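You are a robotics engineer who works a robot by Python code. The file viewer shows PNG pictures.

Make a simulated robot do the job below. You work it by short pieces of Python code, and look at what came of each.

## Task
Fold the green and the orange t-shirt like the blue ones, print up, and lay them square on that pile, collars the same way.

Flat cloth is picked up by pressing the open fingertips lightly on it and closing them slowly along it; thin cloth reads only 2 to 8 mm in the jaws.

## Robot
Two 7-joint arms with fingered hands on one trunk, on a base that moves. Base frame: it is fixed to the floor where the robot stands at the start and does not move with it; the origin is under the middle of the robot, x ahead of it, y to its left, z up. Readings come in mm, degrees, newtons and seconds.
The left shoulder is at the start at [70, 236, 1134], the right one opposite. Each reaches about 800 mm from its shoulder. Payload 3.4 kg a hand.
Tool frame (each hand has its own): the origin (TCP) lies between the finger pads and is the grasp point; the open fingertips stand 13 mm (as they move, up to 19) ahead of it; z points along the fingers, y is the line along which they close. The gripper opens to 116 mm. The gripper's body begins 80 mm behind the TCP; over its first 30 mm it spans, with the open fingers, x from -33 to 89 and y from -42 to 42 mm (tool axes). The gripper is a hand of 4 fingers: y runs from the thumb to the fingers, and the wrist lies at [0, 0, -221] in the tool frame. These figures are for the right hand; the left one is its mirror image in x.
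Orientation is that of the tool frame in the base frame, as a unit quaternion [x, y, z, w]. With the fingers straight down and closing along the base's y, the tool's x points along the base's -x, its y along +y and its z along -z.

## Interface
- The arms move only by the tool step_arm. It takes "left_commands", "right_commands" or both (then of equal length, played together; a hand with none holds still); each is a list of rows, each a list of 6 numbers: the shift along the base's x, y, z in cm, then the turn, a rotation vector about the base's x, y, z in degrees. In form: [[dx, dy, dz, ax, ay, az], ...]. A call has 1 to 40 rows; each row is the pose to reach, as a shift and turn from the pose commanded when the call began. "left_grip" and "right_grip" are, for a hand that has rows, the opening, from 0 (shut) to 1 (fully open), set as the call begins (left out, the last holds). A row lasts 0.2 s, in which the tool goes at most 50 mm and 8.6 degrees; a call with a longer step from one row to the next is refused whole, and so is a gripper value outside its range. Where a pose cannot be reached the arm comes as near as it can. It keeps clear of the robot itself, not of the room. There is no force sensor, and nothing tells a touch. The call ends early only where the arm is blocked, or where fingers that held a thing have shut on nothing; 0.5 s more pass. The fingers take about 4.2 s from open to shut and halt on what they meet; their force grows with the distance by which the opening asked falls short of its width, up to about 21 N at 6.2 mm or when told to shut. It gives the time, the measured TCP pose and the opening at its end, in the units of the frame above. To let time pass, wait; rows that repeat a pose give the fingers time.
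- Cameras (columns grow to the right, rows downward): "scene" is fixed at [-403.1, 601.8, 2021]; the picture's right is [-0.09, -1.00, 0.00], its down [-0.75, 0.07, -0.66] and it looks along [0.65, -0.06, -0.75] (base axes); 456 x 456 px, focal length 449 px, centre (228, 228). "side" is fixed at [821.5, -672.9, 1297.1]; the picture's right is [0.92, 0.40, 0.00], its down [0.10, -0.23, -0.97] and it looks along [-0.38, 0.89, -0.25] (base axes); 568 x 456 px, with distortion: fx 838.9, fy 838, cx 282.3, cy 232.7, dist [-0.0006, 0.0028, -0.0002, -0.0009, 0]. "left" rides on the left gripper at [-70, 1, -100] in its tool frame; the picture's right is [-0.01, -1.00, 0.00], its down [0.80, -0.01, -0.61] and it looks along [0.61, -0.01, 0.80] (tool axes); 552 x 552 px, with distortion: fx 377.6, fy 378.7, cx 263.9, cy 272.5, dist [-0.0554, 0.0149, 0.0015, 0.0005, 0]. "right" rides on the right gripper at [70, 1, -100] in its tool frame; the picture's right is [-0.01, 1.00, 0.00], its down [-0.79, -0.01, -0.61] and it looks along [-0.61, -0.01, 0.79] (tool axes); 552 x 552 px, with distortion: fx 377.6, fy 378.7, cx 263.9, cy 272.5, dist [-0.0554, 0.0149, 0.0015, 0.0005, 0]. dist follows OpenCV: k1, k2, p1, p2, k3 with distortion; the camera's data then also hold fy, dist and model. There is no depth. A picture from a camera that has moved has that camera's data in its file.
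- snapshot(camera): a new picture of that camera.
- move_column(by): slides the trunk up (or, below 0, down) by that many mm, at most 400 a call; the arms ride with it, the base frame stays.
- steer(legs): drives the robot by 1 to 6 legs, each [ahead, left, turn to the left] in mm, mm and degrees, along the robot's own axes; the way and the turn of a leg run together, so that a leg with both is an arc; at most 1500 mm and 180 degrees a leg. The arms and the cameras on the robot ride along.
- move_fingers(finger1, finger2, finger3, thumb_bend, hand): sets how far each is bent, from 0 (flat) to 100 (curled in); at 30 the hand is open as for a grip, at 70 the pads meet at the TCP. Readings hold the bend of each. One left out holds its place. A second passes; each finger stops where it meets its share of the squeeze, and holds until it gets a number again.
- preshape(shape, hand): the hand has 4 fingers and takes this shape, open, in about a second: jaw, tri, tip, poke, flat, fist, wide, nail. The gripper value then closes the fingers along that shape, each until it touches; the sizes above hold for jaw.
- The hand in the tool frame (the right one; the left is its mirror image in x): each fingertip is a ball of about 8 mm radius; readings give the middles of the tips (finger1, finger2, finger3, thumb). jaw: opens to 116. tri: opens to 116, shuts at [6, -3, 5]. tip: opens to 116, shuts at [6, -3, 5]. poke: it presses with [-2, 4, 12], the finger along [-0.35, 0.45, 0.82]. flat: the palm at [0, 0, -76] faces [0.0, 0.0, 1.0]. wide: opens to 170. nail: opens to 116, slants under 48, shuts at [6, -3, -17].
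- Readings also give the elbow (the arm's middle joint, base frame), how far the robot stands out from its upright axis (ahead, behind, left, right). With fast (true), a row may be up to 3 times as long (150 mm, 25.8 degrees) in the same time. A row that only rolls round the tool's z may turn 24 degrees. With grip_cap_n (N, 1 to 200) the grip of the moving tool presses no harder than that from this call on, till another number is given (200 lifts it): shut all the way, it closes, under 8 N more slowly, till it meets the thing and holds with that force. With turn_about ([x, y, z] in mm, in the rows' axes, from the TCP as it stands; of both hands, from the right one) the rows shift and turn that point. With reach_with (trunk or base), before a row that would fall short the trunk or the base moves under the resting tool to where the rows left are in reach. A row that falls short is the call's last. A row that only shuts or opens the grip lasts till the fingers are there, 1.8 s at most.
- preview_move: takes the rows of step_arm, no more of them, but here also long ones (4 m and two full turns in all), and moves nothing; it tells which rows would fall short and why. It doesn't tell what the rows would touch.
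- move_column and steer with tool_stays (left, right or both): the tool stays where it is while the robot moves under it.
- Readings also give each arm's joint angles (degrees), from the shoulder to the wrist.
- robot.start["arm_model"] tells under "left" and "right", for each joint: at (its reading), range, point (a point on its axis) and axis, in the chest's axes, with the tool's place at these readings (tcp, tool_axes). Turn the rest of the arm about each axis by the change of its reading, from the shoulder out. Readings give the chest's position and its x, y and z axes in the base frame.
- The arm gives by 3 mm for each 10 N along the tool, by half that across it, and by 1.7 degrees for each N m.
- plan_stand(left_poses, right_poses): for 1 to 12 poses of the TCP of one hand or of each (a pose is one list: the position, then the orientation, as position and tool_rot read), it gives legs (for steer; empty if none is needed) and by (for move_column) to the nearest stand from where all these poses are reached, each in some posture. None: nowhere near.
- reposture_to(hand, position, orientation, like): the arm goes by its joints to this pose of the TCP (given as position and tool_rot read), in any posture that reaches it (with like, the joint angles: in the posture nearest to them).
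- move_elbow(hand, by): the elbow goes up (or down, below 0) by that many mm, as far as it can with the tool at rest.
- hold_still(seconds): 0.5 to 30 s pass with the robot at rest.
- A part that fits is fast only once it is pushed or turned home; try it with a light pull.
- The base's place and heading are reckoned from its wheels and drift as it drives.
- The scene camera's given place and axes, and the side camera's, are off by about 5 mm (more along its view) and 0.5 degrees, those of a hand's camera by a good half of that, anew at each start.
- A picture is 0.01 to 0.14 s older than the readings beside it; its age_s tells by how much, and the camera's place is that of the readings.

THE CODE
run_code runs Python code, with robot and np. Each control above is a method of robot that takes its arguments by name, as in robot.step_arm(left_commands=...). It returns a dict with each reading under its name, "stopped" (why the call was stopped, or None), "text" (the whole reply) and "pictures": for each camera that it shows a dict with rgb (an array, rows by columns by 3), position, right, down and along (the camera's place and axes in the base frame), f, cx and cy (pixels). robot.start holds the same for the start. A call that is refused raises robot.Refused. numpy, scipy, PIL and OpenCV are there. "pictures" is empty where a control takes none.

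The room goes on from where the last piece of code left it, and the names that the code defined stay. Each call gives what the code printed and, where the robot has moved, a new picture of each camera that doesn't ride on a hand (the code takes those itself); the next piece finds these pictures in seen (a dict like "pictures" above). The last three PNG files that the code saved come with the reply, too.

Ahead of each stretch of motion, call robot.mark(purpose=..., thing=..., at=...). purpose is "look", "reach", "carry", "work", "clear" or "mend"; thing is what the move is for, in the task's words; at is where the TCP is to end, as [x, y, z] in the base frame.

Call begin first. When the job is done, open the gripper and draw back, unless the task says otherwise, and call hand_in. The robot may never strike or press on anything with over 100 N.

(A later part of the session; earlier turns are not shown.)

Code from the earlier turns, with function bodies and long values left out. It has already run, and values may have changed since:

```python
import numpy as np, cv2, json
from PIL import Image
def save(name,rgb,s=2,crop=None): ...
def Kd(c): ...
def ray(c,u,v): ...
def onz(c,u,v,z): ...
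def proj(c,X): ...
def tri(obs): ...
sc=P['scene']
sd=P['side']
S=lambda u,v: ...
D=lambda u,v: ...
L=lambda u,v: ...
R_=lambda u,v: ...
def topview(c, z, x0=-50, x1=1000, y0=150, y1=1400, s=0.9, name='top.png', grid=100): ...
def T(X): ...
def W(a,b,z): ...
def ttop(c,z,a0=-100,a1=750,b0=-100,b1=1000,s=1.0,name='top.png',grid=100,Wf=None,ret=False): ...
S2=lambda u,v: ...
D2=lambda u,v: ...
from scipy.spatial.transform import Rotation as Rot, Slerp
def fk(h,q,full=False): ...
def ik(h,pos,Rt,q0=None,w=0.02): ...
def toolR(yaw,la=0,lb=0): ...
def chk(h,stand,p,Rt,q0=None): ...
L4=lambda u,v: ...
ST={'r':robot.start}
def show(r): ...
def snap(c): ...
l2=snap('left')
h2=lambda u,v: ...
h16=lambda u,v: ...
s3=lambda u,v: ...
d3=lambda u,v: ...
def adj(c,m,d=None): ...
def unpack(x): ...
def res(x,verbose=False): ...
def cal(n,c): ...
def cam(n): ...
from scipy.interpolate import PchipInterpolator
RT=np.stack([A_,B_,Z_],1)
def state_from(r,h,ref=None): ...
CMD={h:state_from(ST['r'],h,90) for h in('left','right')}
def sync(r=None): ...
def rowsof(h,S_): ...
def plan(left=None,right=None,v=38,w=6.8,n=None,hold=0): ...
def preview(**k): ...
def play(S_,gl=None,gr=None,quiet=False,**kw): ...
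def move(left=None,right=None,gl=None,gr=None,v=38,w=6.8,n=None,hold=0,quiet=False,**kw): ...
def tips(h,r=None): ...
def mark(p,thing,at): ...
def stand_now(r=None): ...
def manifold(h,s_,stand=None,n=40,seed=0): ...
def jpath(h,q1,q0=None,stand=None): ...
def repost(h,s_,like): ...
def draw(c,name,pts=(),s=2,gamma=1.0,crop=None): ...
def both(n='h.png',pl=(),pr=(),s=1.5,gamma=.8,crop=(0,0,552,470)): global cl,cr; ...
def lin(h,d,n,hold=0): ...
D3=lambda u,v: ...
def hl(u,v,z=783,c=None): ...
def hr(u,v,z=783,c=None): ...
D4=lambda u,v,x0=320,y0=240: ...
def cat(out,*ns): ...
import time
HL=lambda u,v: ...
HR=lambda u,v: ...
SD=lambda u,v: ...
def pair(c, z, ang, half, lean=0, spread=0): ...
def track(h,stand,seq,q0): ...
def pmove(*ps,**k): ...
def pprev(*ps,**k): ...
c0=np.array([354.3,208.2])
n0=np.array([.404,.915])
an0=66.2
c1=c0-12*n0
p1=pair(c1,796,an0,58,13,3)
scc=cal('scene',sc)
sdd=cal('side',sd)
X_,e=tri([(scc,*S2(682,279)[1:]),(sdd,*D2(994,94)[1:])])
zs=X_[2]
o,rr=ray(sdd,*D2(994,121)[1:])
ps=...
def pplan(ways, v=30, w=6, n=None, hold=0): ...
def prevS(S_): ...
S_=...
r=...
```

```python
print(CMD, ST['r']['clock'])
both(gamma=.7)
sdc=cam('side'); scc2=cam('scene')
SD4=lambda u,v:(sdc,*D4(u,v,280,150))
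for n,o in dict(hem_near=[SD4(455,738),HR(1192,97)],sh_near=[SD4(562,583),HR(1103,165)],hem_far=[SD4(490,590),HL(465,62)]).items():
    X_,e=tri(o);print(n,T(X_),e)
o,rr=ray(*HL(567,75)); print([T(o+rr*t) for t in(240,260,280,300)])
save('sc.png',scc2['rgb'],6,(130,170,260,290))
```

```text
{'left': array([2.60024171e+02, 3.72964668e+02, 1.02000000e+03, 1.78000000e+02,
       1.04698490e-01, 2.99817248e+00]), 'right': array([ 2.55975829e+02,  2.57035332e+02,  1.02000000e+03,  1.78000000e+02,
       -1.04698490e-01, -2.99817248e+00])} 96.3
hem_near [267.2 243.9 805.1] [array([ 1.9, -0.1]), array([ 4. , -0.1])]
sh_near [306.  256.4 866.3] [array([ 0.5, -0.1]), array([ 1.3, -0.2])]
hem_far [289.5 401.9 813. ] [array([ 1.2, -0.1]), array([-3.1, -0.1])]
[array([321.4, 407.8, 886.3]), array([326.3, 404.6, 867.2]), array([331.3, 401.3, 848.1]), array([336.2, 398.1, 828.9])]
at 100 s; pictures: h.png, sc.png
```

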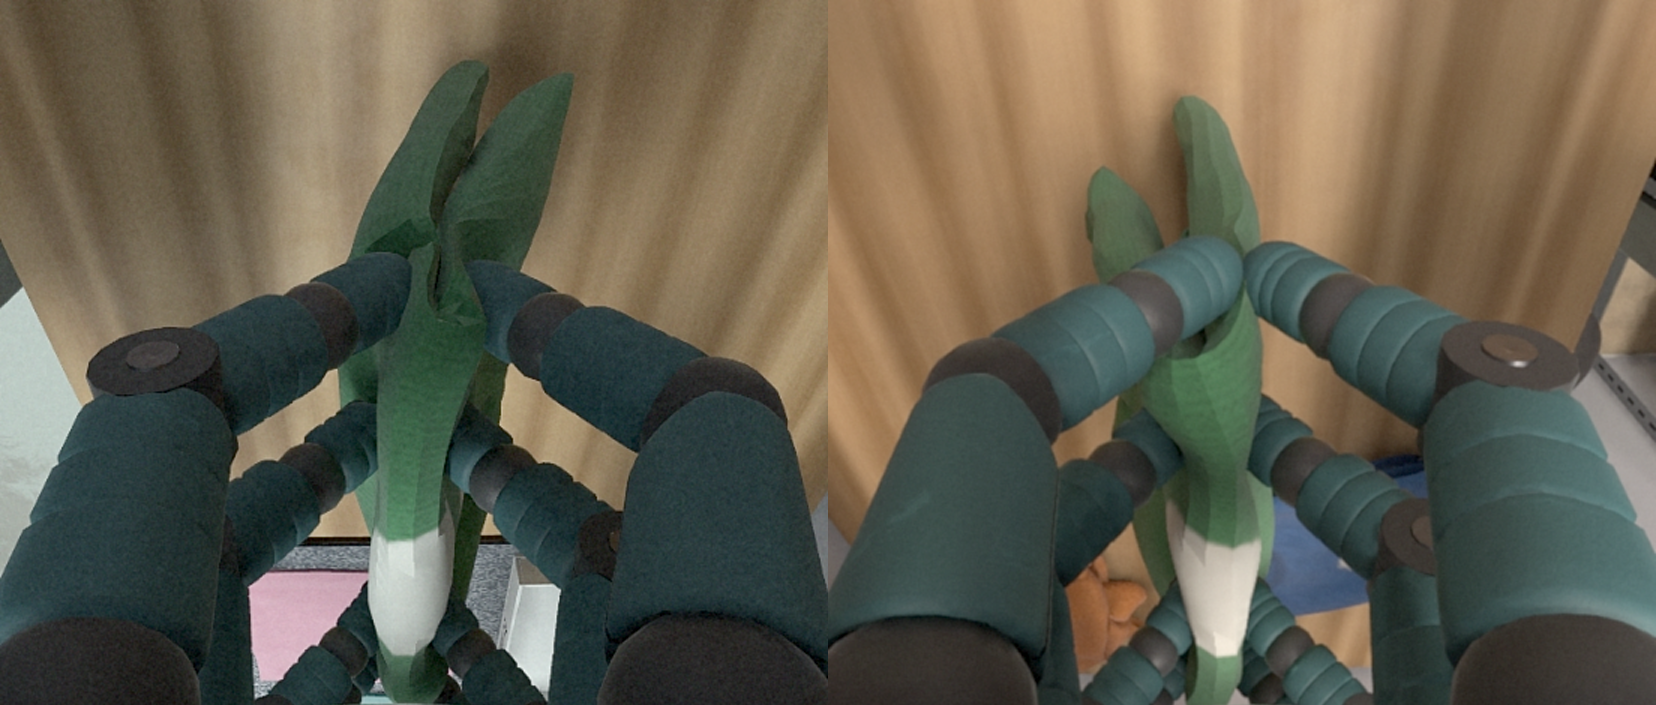

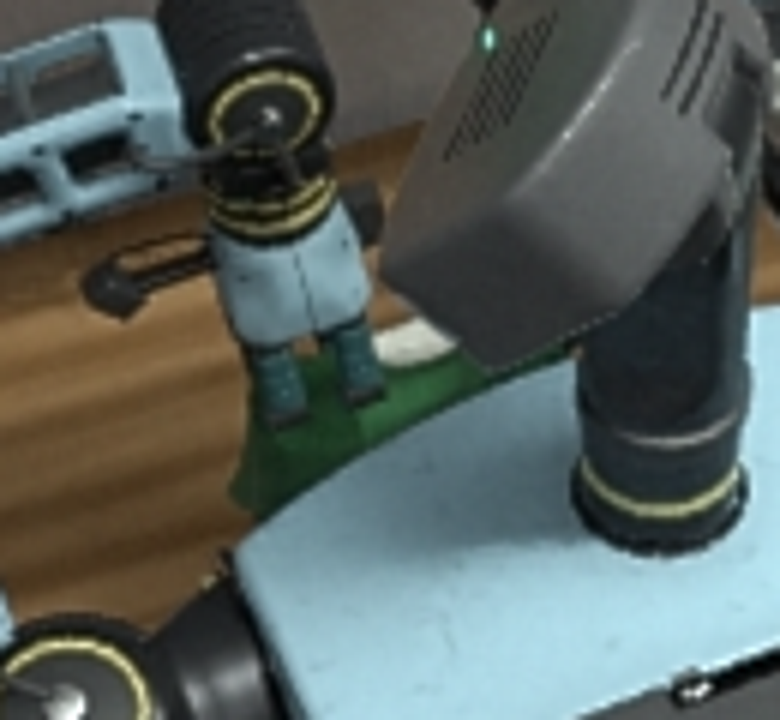

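```python
mark('carry','folded green t-shirt',(105,395,1020))
r=robot.steer(legs=[[-142,19,14.8]]); show(r); sync(r); print(CMD)
both(gamma=.7)
sdc=cam('side'); scc=cam('scene')
Image.fromarray(draw(sdc,None,list(tips('left'))+list(tips('right')),3,crop=(180,150,480,380))).save('s.png')
Image.fromarray(draw(scc,None,list(tips('left'))+list(tips('right')),5,crop=(60,230,260,400))).save('sc.png')
```

```text
stop: None t 102.3 base [-186.2  318. ] 14.4 chest z 1134.4
  left [  89.9  449.5 1020.6] gap 13.8 bend [72.0, 71.0, 67.0, 62.0] q [101, 36, -77, 129, -71, 96, 93] elb [  13.3  750.4 1186. ]
  right [ 114.9  336.6 1020.3] gap 0.0 bend [69.0, 71.0, 66.0, 70.0] q [107, 34, -82, 128, 111, -92, -82] elb [ 196.8   32.6 1207. ]
{'left': array([ 8.98652591e+01,  4.49517959e+02,  1.02060000e+03,  1.92478361e+02,
       -4.88930413e-01,  2.94764572e+00]), 'right': array([ 1.14894530e+02,  3.36634144e+02,  1.02030000e+03,  1.92734343e+02,
        5.80709735e-01, -2.87018785e+00])}
at 103 s; pictures: scene, side, h.png, s.png, sc.png
```

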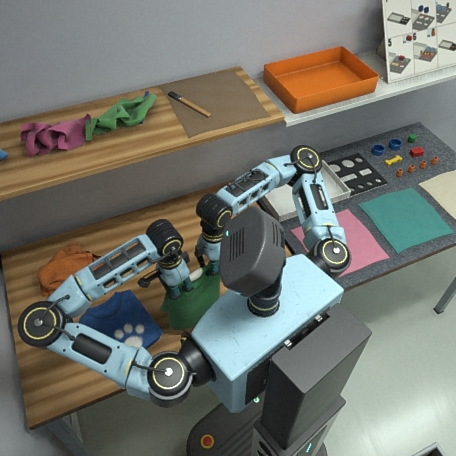

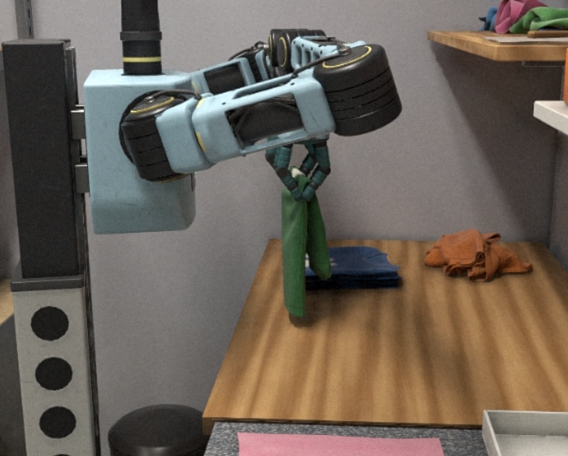

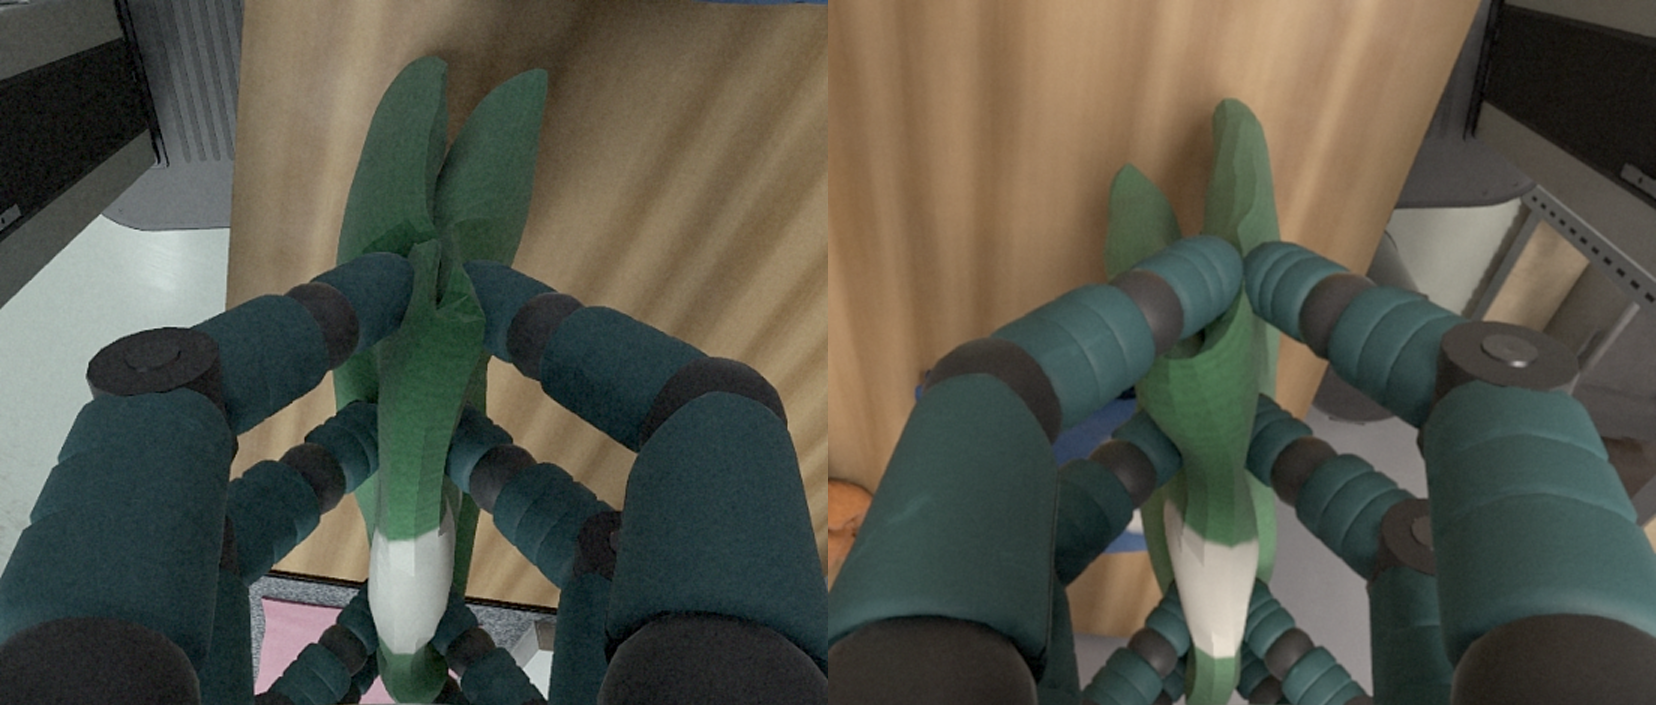

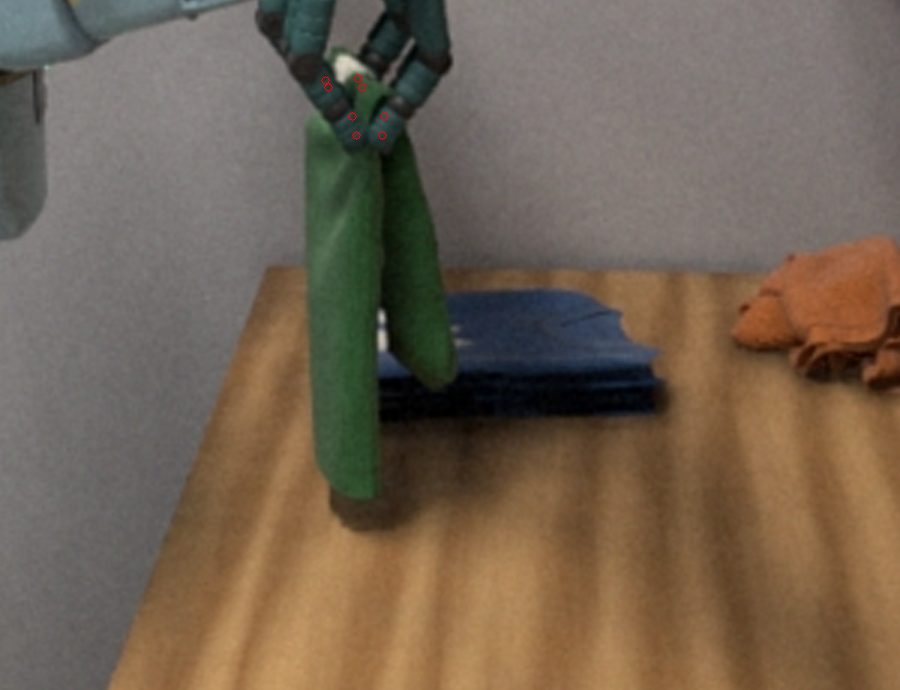

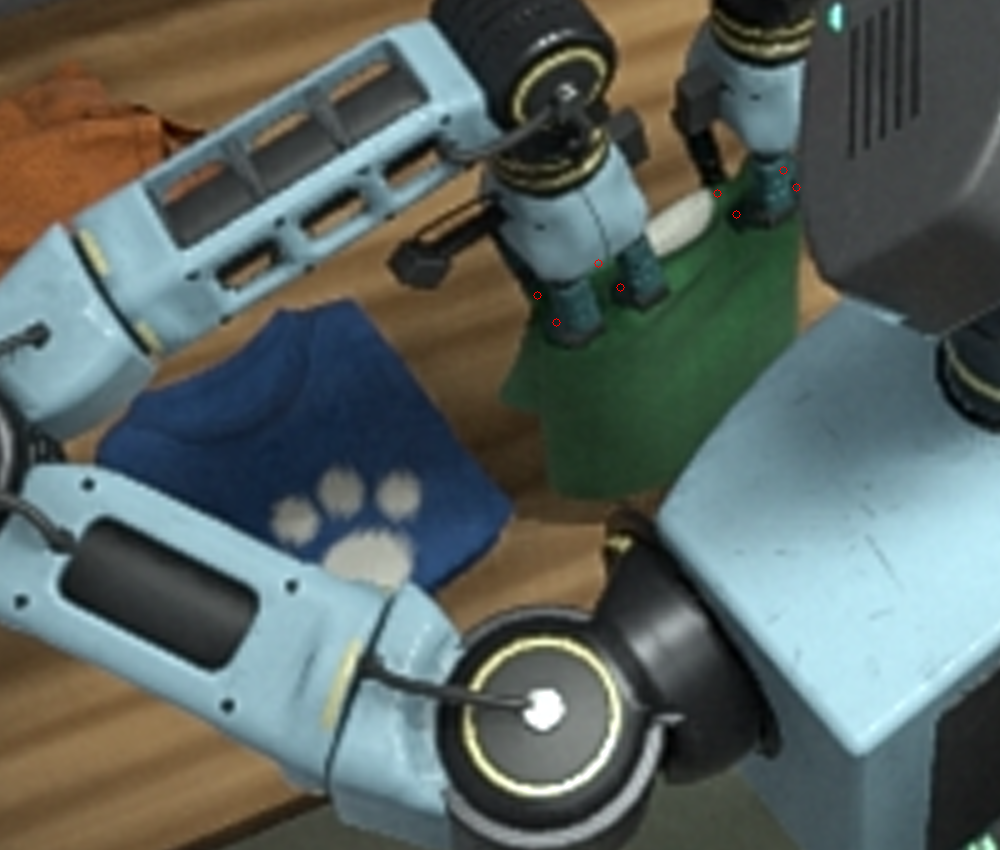

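```python
print('front',hl(243,2,779),hl(227,295,779),hr(1480,2,779),hr(1400,205,779),hr(1312,405,779))
print('right edge',hl(275,570,779),hl(555,607,779),'pile',hl(760,3,810))
c_=cal('left',l2); print('ref front',[T(onz(c_,*h2(u,v),779)) for u,v in[(215,587),(840,591)]],'left edge',[T(onz(c_,*h2(u,v),779)) for u,v in[(35,5),(185,530)]])
E=np.array([np.cos(np.radians(14.5)),np.sin(np.radians(14.5))]); Pn=np.array([77,591.])
cur=(*(CMD['left'][:2]+CMD['right'][:2])/2,1020.5,192.6,57.8,0,3)
S_=pplan([cur,(140,440,1048,193.5,58,2,3),(215,560,1056,194.5,58,5,3),(*(Pn+183*E),1050,194.5,58,8,3)],v=26)
print(S_['left'][-1],S_['right'][-1]); prevS(S_)
q=track('left',stand_now(),S_['left'][2::3],ST['r']['left_joint angles'])
```

```text
front [  3.1 482.3 779. ] [  3.  314.3 779. ] [  2.4 257.8 779. ] [7.000e-01 3.628e+02 7.790e+02] [  4.4 524.  779. ]
right edge [ 62.8   1.1 779. ] [ 3.749e+02 -1.000e-01  7.790e+02] pile [236.6 539.7 810. ]
ref front [array([  3.5, 914.8, 779. ]), array([  2.3, 550.2, 779. ])] left edge [array([283.5, 915.4, 779. ]), array([ 44.5, 921.4, 779. ])]
[ 2.39648978e+02  6.92972104e+02  1.05000000e+03  1.94500000e+02
 -8.49632114e+00  9.01402889e-01] [ 268.69305842  580.6669776  1050.          194.5          -6.99404111
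   -4.90748295]
13 rows: ['every row is in reach']
left [119, 485, 1045, 193, -2, 3] [102, 41, -76, 124, -71, 100, 85] 0.0 [  -7.  766. 1189.]
left [162, 550, 1054, 194, -4, 2] [101, 48, -76, 117, -75, 102, 71] 0.0 [ -33.  786. 1182.]
left [206, 626, 1056, 194, -6, 2] [100, 53, -77, 106, -80, 103, 55] 0.0 [ -51.  798. 1175.]
left [233, 679, 1052, 194, -8, 1] [99, 55, -78, 98, -85, 101, 44] 0.0 [ -59.  803. 1170.]
at 106 s; pictures: scene, side
```

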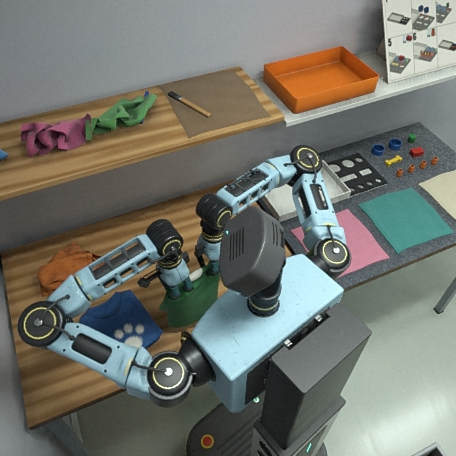

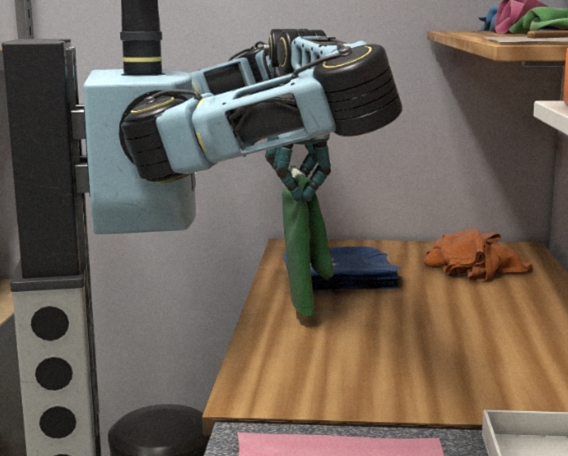

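```python
F=np.array([-E[1],E[0]])
def PS(s_,t=0): return Pn+s_*E+t*F
def toP(p): p=np.array(p); return np.r_[(p[:2]-Pn)@E,(p[:2]-Pn)@F,p[2:]].round(1)
w1=(*PS(186,-5),1046,194.5,58,6,3)
S_=pplan([cur,(135,430,1046,193.5,58,2,3),(215,560,1054,194.5,58,4,3),w1],v=18)
mark('carry','folded green t-shirt to the pile',S_['left'][-1])
r=play(S_)
both(gamma=.7)
sdc=cam('side'); scc=cam('scene')
save('s.png',sdc['rgb'],4,(260,130,480,320))
```

```text
stop: None t 111.2 base [-186.3  317.9] 14.4 chest z 1134.8
  left [ 245.6  689.4 1045.8] gap 13.8 bend [72.0, 71.0, 67.0, 62.0] q [98, 53, -77, 94, -86, 102, 42] elb [ -49.1  800.  1167. ]
  right [ 274.1  577.2 1046. ] gap 0.0 bend [69.0, 71.0, 66.0, 70.0] q [105, -22, -84, 34, 95, -96, -123] elb [ 134.5  284.9 1202. ]
  err left [ 1.8  0.6 -0.2 -0.1  0.1  0.1]
  err right [ 1.3  0.6  0.  -0.   0.1  0.3]
at 112 s; pictures: scene, side, h.png, s.png
```

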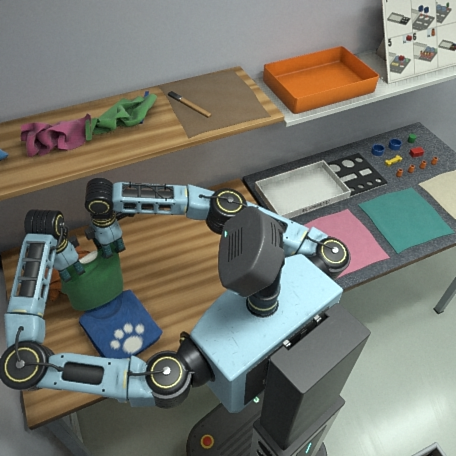

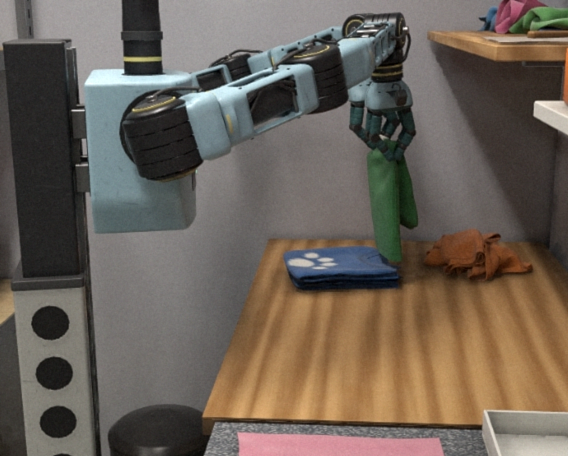

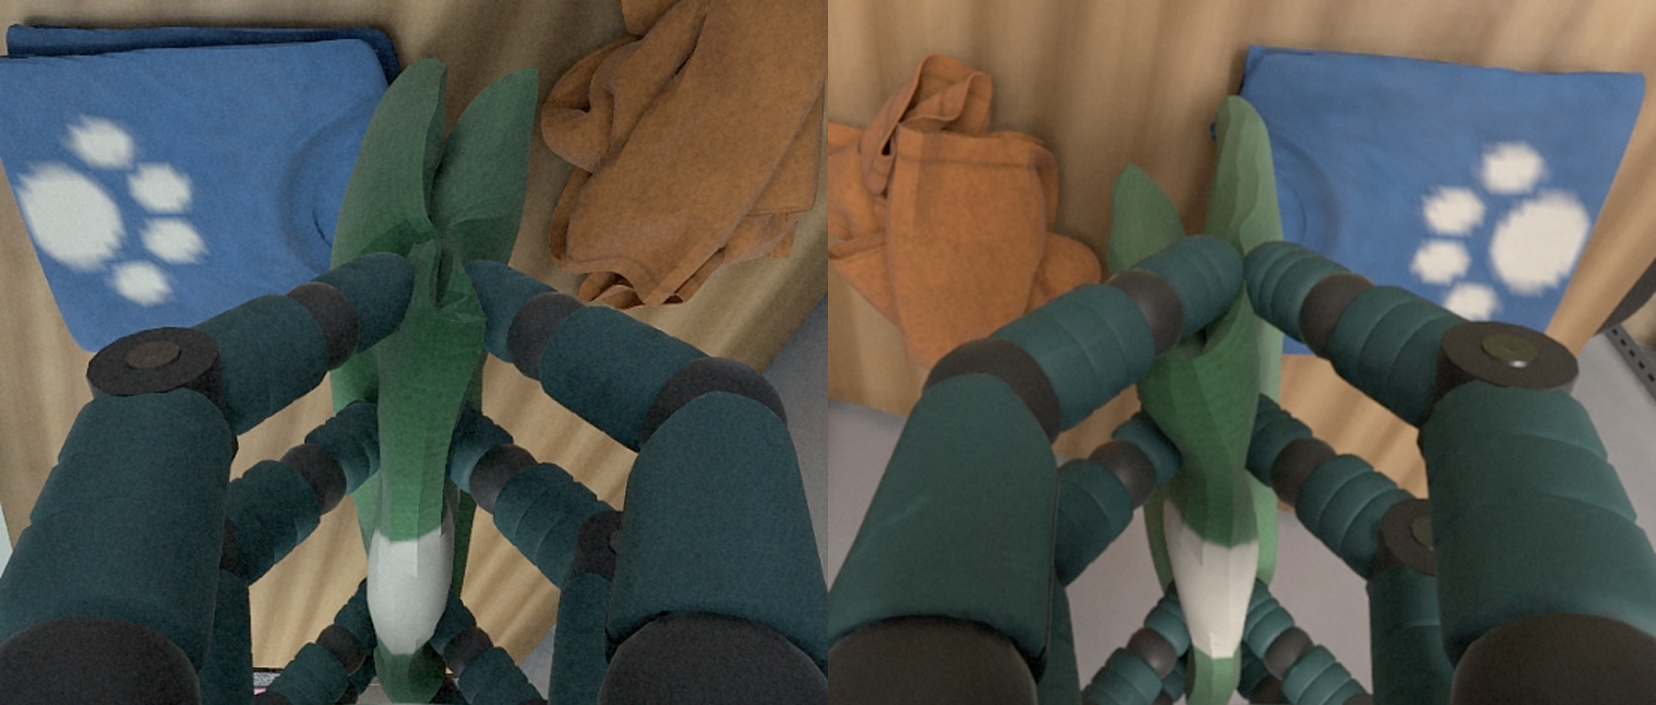

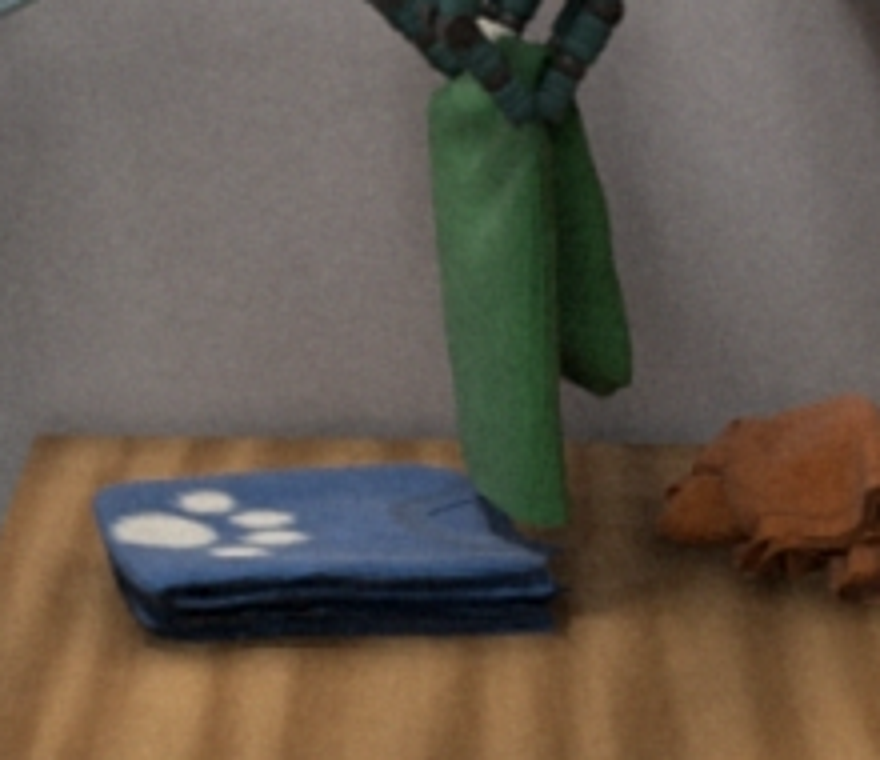

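```python
OV=[cl,cr]   # views of the orange shirt, kept for later
def PP(p): return toP(T(p))
for i in range(4):
    both(gamma=.7); sdc=cam('side')
    g=np.asarray(cr['rgb']).astype(int); m=(g[...,1]>g[...,0]+15)&(g[...,1]>g[...,2]+15)
    ys,xs=np.nonzero(m[:120,240:320]); y0=ys.min(); uR=(240+xs[ys<y0+6].mean(),y0+1)
    g=np.asarray(cl['rgb']).astype(int); m=(g[...,1]>g[...,0]+12)&(g[...,1]>g[...,2]+8)
    ys,xs=np.nonzero(m[:70,250:310]); y0=ys.min(); uL=(250+xs[ys<y0+6].mean(),y0+1)
    print('hem right',PP(onz(cr,*uR,832)),'hem left',PP(onz(cl,*uL,838)))
    time.sleep(.2)
print('pile',[toP(hl(u,v,814)) for u,v in[(2,58),(360,42)]],[toP(hr(u,v,814)) for u,v in[(1644,75),(1253,52)]], 'lower',[toP(hl(u,v,797)) for u,v in[(8,26),(385,30)]])
print(PP(tri([(sdc,*D4(548,525,260,130)),(cr,*uR)])[0]))
```

```text
hem right [195.7 -68.6 832. ] hem left [223.3  82.  838. ]
hem right [195.8 -70.  832. ] hem left [223.2  82.  838. ]
hem right [195.1 -68.5 832. ] hem left [223.6  82.  838. ]
hem right [195.8 -69.2 832. ] hem left [223.7  82.  838. ]
pile [array([ 18.5,  84.6, 814. ]), array([191.6,  87.4, 814. ])] [array([  4.2, -88.9, 814. ]), array([195.3, -95. , 814. ])] lower [array([ 18.6,  96. , 797. ]), array([205.6,  90.7, 797. ])]
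[197.4 -68.9 828.4]
at 112 s; pictures: h.png
```

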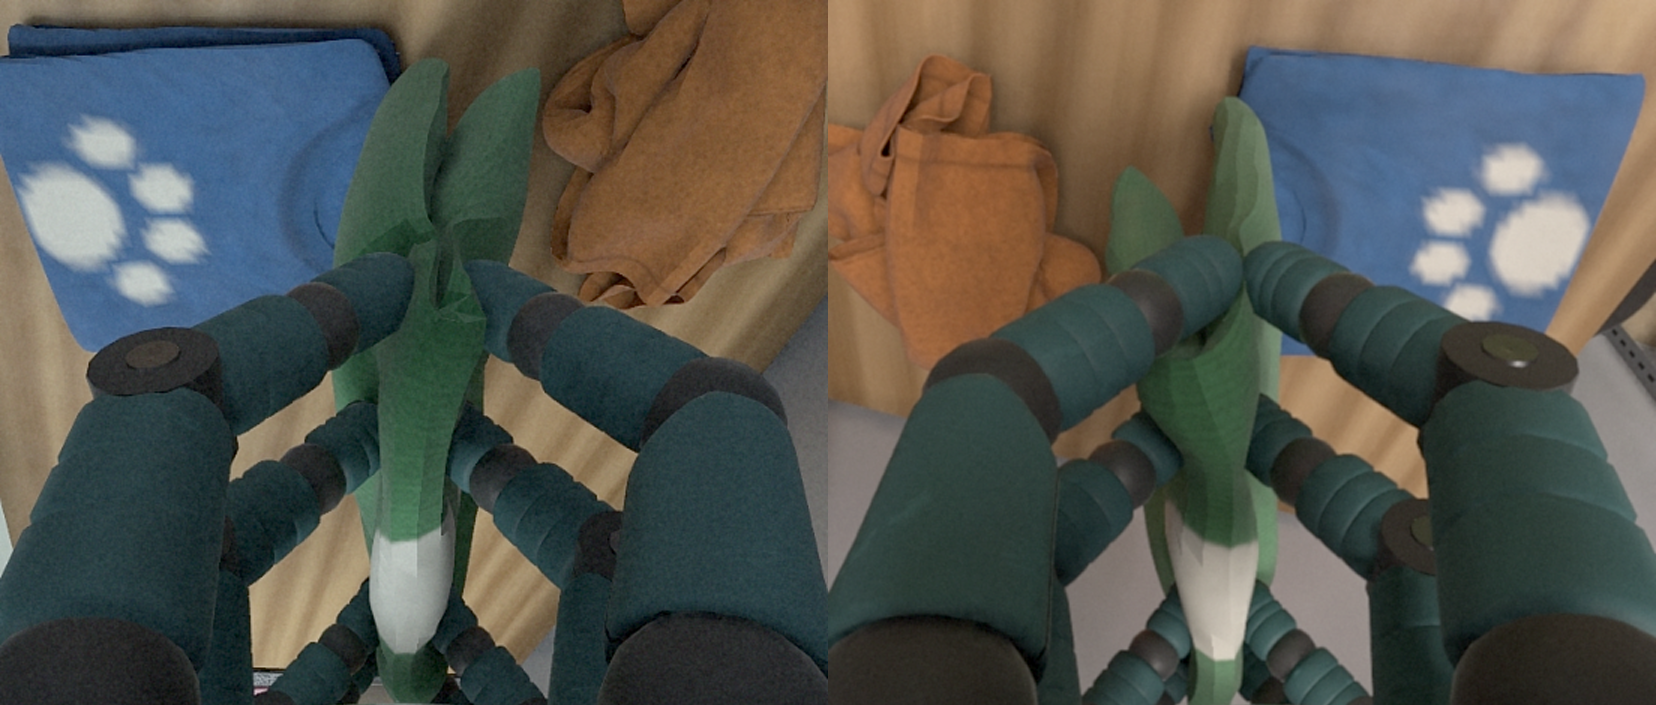

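```python
w2=(*PS(42,-7),895,195,58,8,3)
S_=pplan([w1,(*PS(181,-12),1036,199,58,6,3),(*PS(152,-11),1007,198,58,7,3),(*PS(96,-9),950,196,58,8,3),w2],v=15)
if prevS(S_):
    mark('carry','folded green t-shirt onto the pile',(*PS(20,53),836))
    r=play(S_)
    both(gamma=.7)
    sdc=cam('side'); save('s.png',sdc['rgb'],5,(250,170,450,310))
```

```text
16 rows: ['every row is in reach']
stop: None t 116.4 base [-186.3  317.9] 14.4 chest z 1139.2
  left [105.4 650.9 894.8] gap 13.8 bend [72.0, 71.0, 66.0, 62.0] q [79, 80, -84, 137, -100, 81, 58] elb [-173.9  833.8 1128. ]
  right [135.5 539.1 894.2] gap 0.0 bend [69.0, 71.0, 66.0, 70.0] q [92, -6, -96, 90, 84, -81, -84] elb [ 186.   225.2 1147. ]
  err left [ 1.   0.1 -0.2  0.   0.1  0.3]
  err right [ 1.1  0.4 -0.8  0.1  0.4  0.1]
at 116 s; pictures: scene, side, h.png, s.png
```

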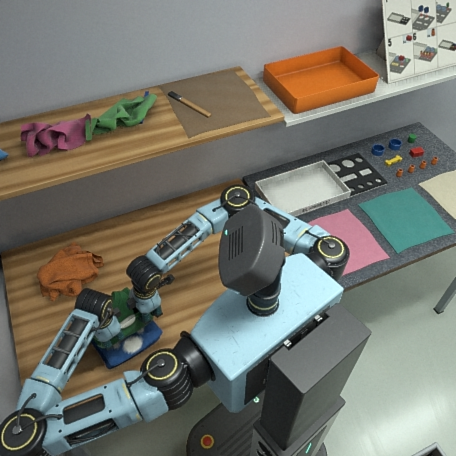

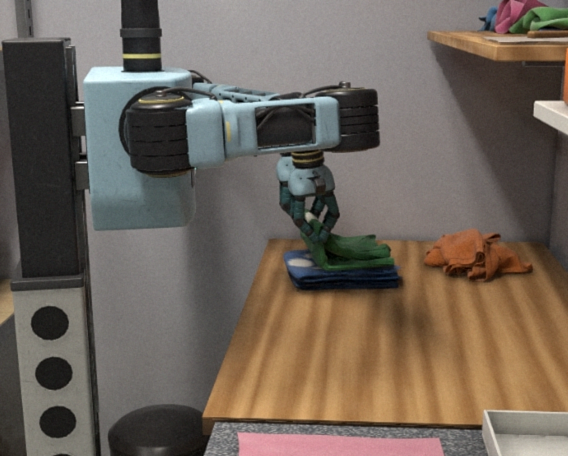

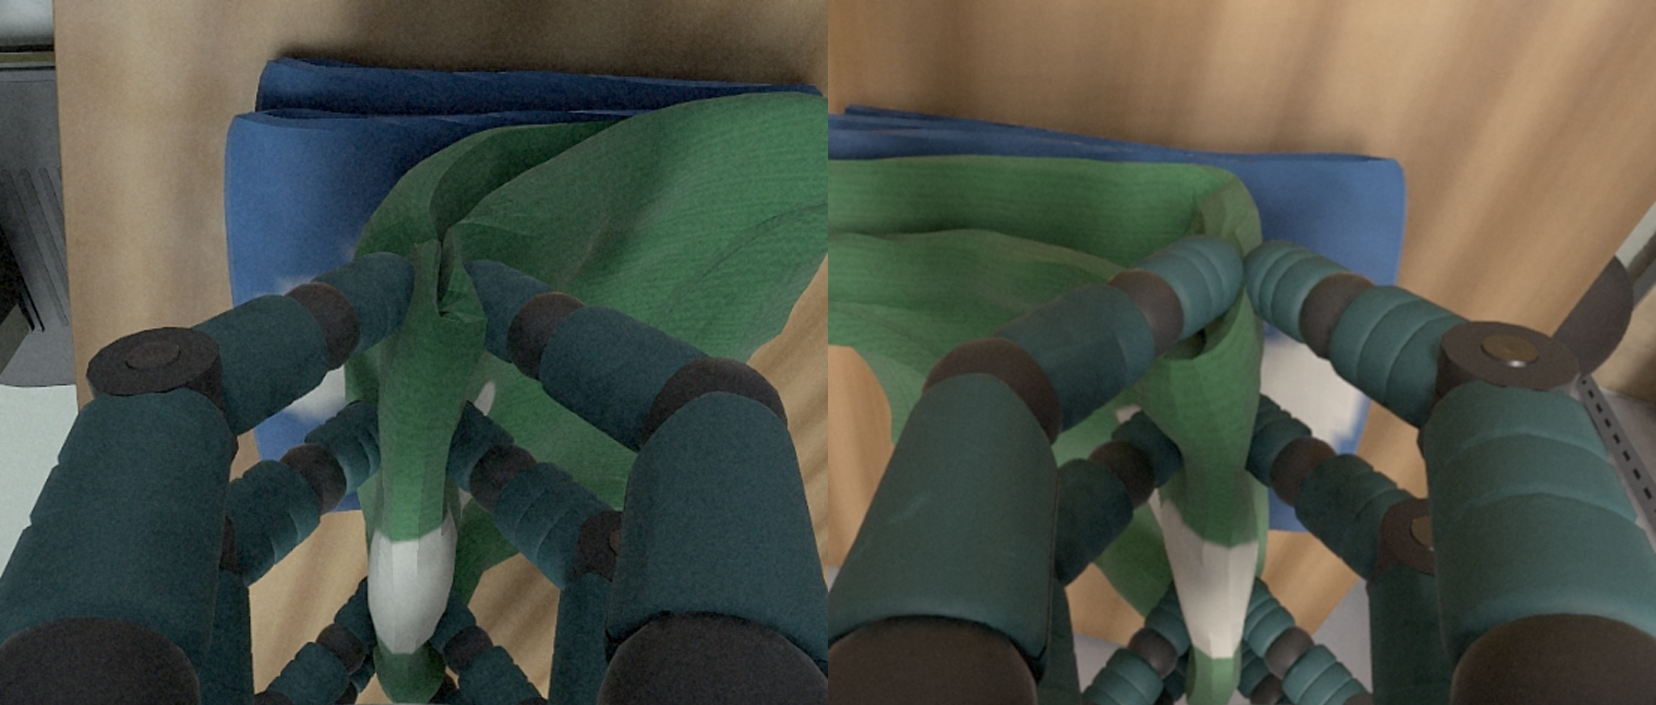

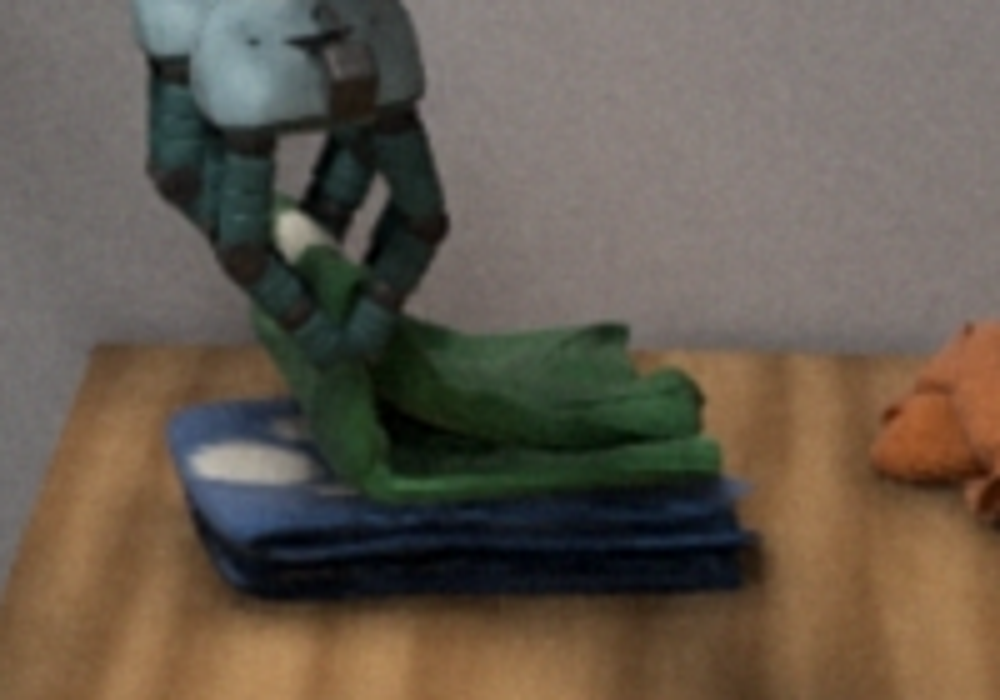

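```python
w3=(*PS(12,-5),838,194.5,58,8,3)
S_=pplan([w2,(*PS(19,-6),866,194.5,58,8,3),w3],v=13)
if prevS(S_):
    r=play(S_)
    both('h0.png',gamma=.7)
    w4=(*PS(-3,-5),840,194.5,58,3,3)
    S_=pplan([w3,w4],n=6,hold=2)
    if prevS(S_):
        mark('clear','folded green t-shirt on the pile',S_['left'][-1])
        r=play(S_,gl=46,gr=46)
        both(gamma=.7)
        sdc=cam('side'); save('s.png',sdc['rgb'],5,(250,170,450,310))
```

```text
6 rows: ['every row is in reach']
stop: None t 118.1 base [-186.3  317.9] 14.4 chest z 1139.7
  left [ 76.5 644.4 841.8] gap 14.1 bend [72.0, 71.0, 66.0, 62.0] q [71, 84, -89, 141, -111, 73, 59] elb [-192.2  832.6 1121. ]
  right [105.9 532.4 841.7] gap 0.0 bend [69.0, 71.0, 66.0, 70.0] q [88, -8, -102, 93, 78, -78, -77] elb [ 181.3  233.2 1122. ]
  err left [ 1.2 -0.9  3.8 -0.1 -0.3 -0. ]
  err right [ 1.5 -0.7  3.7  0.  -0.3 -0. ]
8 rows: ['every row is in reach']
stop: None t 121.2 base [-186.3  317.9] 14.4 chest z 1139.3
  left [ 61.8 641.4 841.9] gap 22.6 bend [65.0, 65.0, 66.0, 62.0] q [71, 84, -89, 140, -106, 76, 58] elb [-190.   832.9 1121. ]
  right [ 91.1 529.2 840.6] gap 27.4 bend [63.0, 62.0, 62.0, 61.0] q [86, -8, -100, 92, 82, -78, -78] elb [ 181.6  231.  1115. ]
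  err left [ 1.  -0.1  1.9  0.  -0.4 -0.1]
  err right [ 1.2 -0.   0.6 -0.2 -0.3  0. ]
at 122 s; pictures: scene, side, h0.png, h.png, s.png
```

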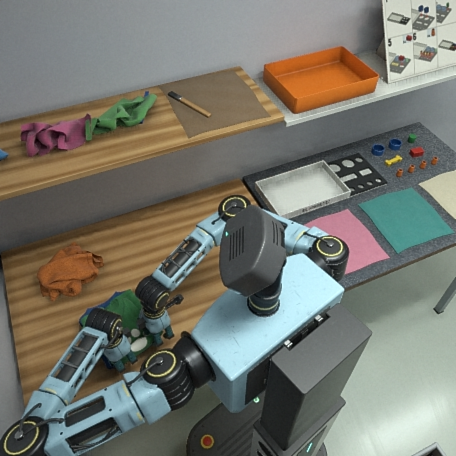

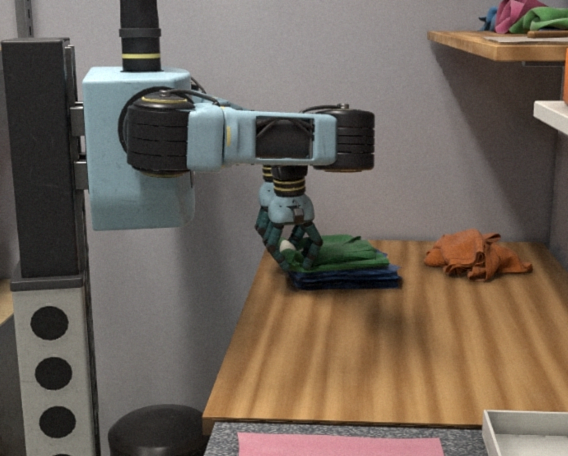

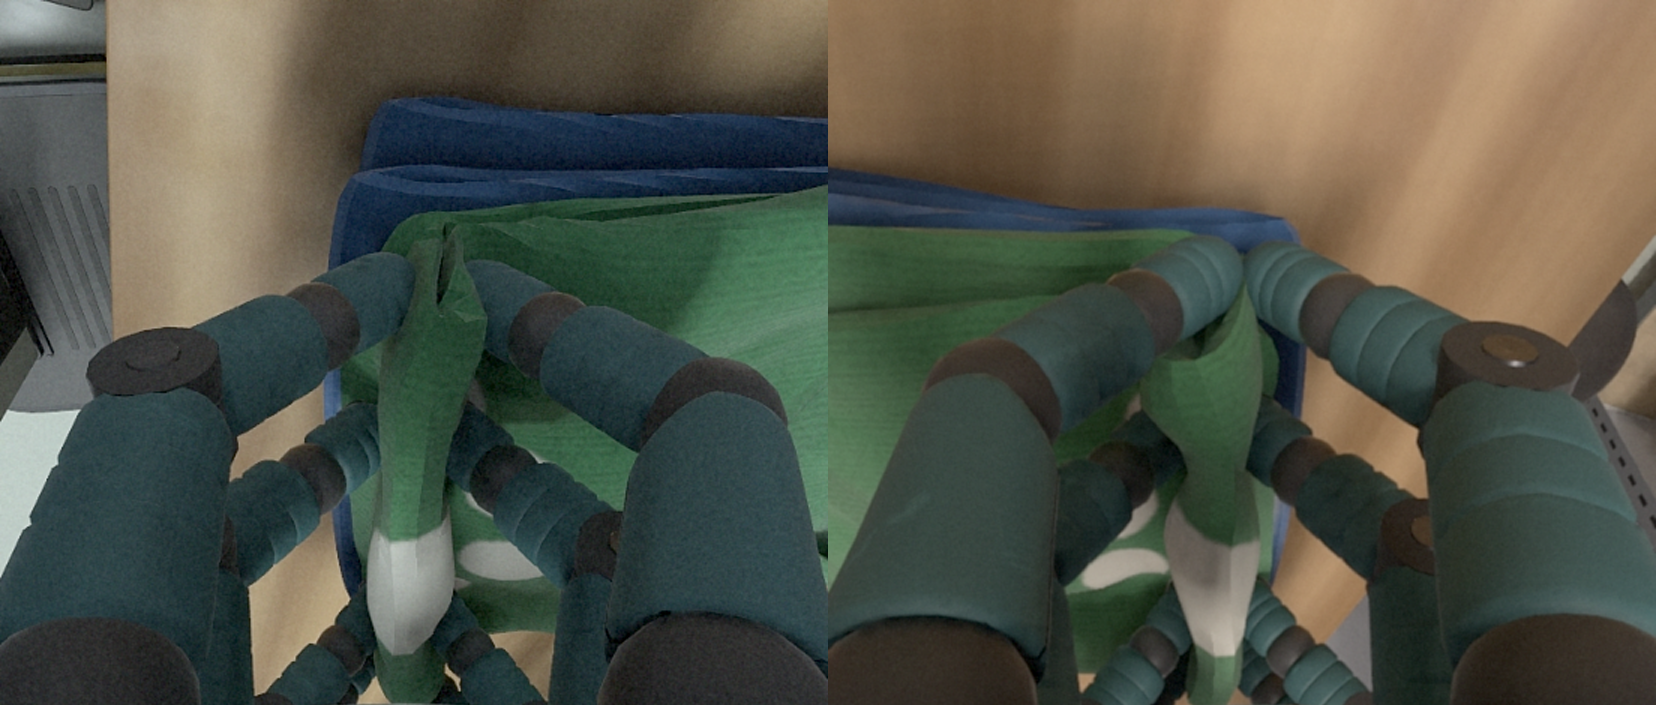

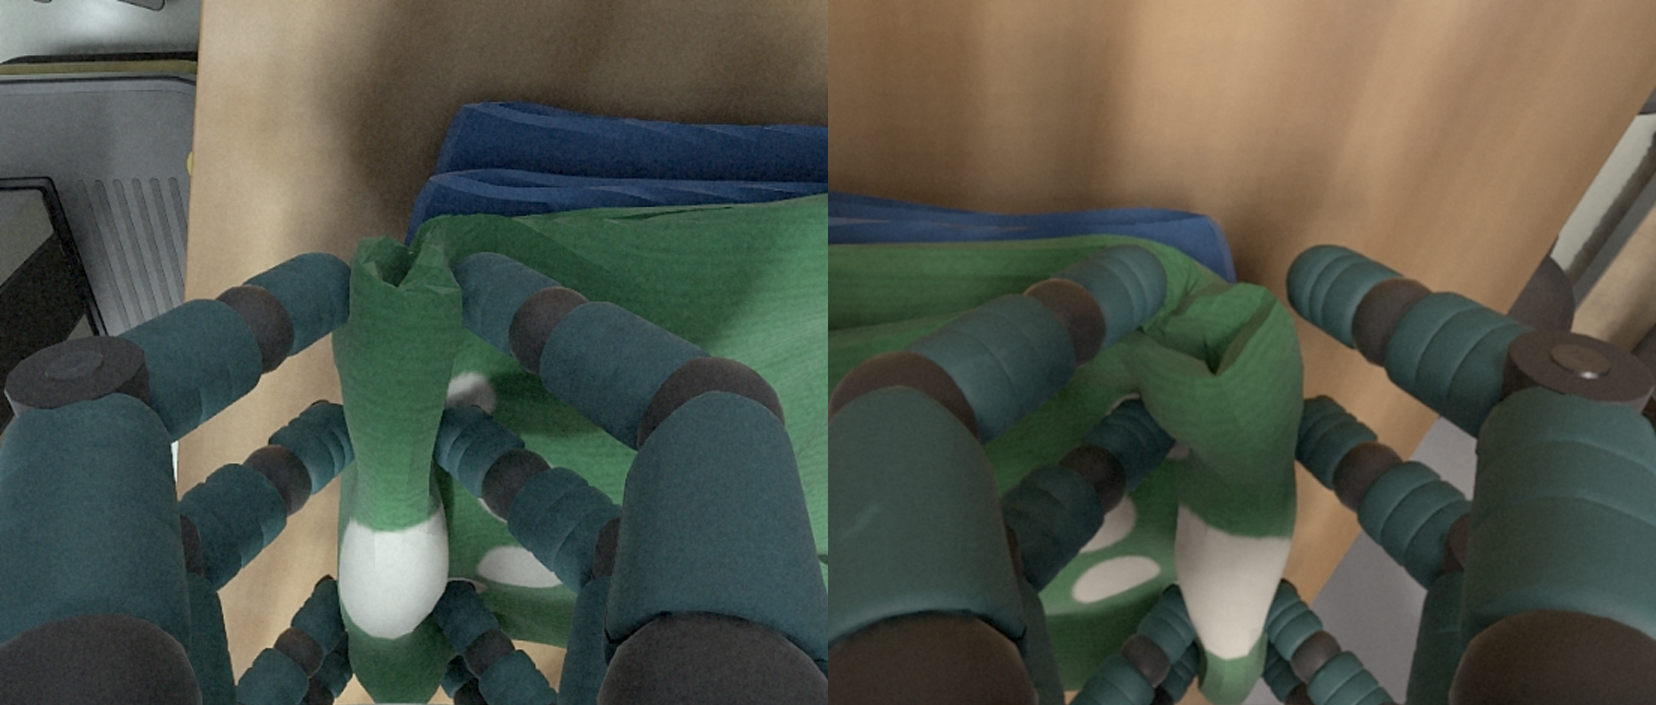

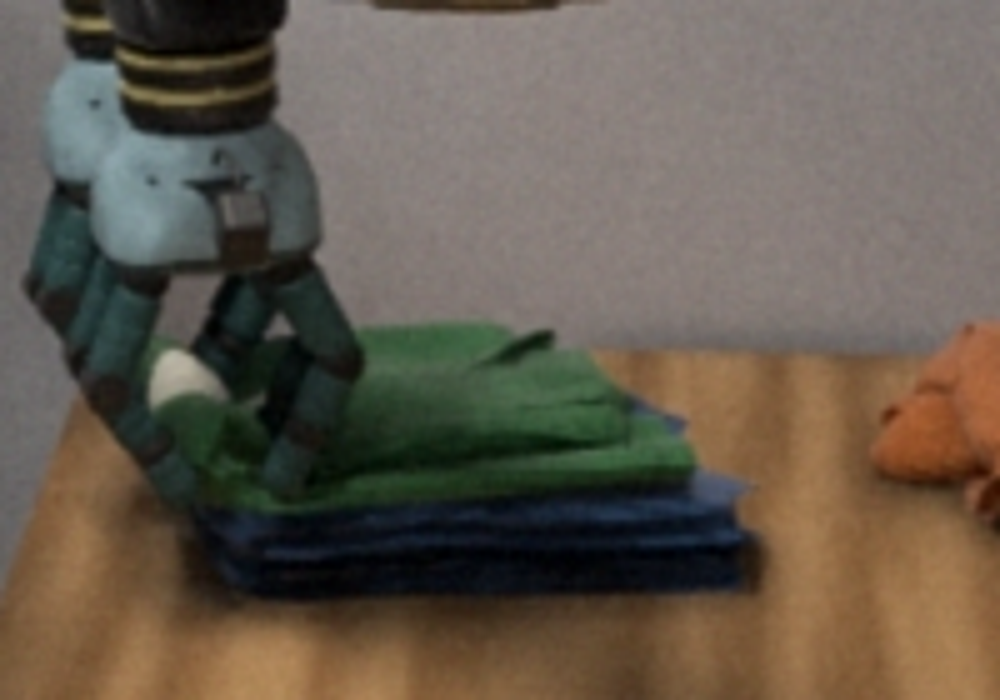

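```python
both(gamma=.7)
sdc=cam('side'); save('s.png',sdc['rgb'],5,(250,170,450,310))
scc=cam('scene')
D5=lambda u,v,x0=250,y0=170:(x0+(u+.5)/5-.5,y0+(v+.5)/5-.5)
def ont(c,uv,t):
    o,rr=ray(c,*uv); Fw=RT@np.r_[F,0]; P0=W(*PS(0,t),0); return PP(o+rr*((P0-o)@Fw)/(rr@Fw))
print('blue corner',ont(sdc,D5(735,505),-92),'hem',ont(sdc,D5(692,470),-80),'shoulder',ont(sdc,D5(630,430),-62))
ttop(scc,835,0,340,470,790,2.5,'t.png',50)
```

```text
blue corner [191.8 -91.9 815.9] hem [178.  -80.  827.3] shoulder [158.1 -62.  839.5]
at 122 s; pictures: h.png, s.png, t.png
```

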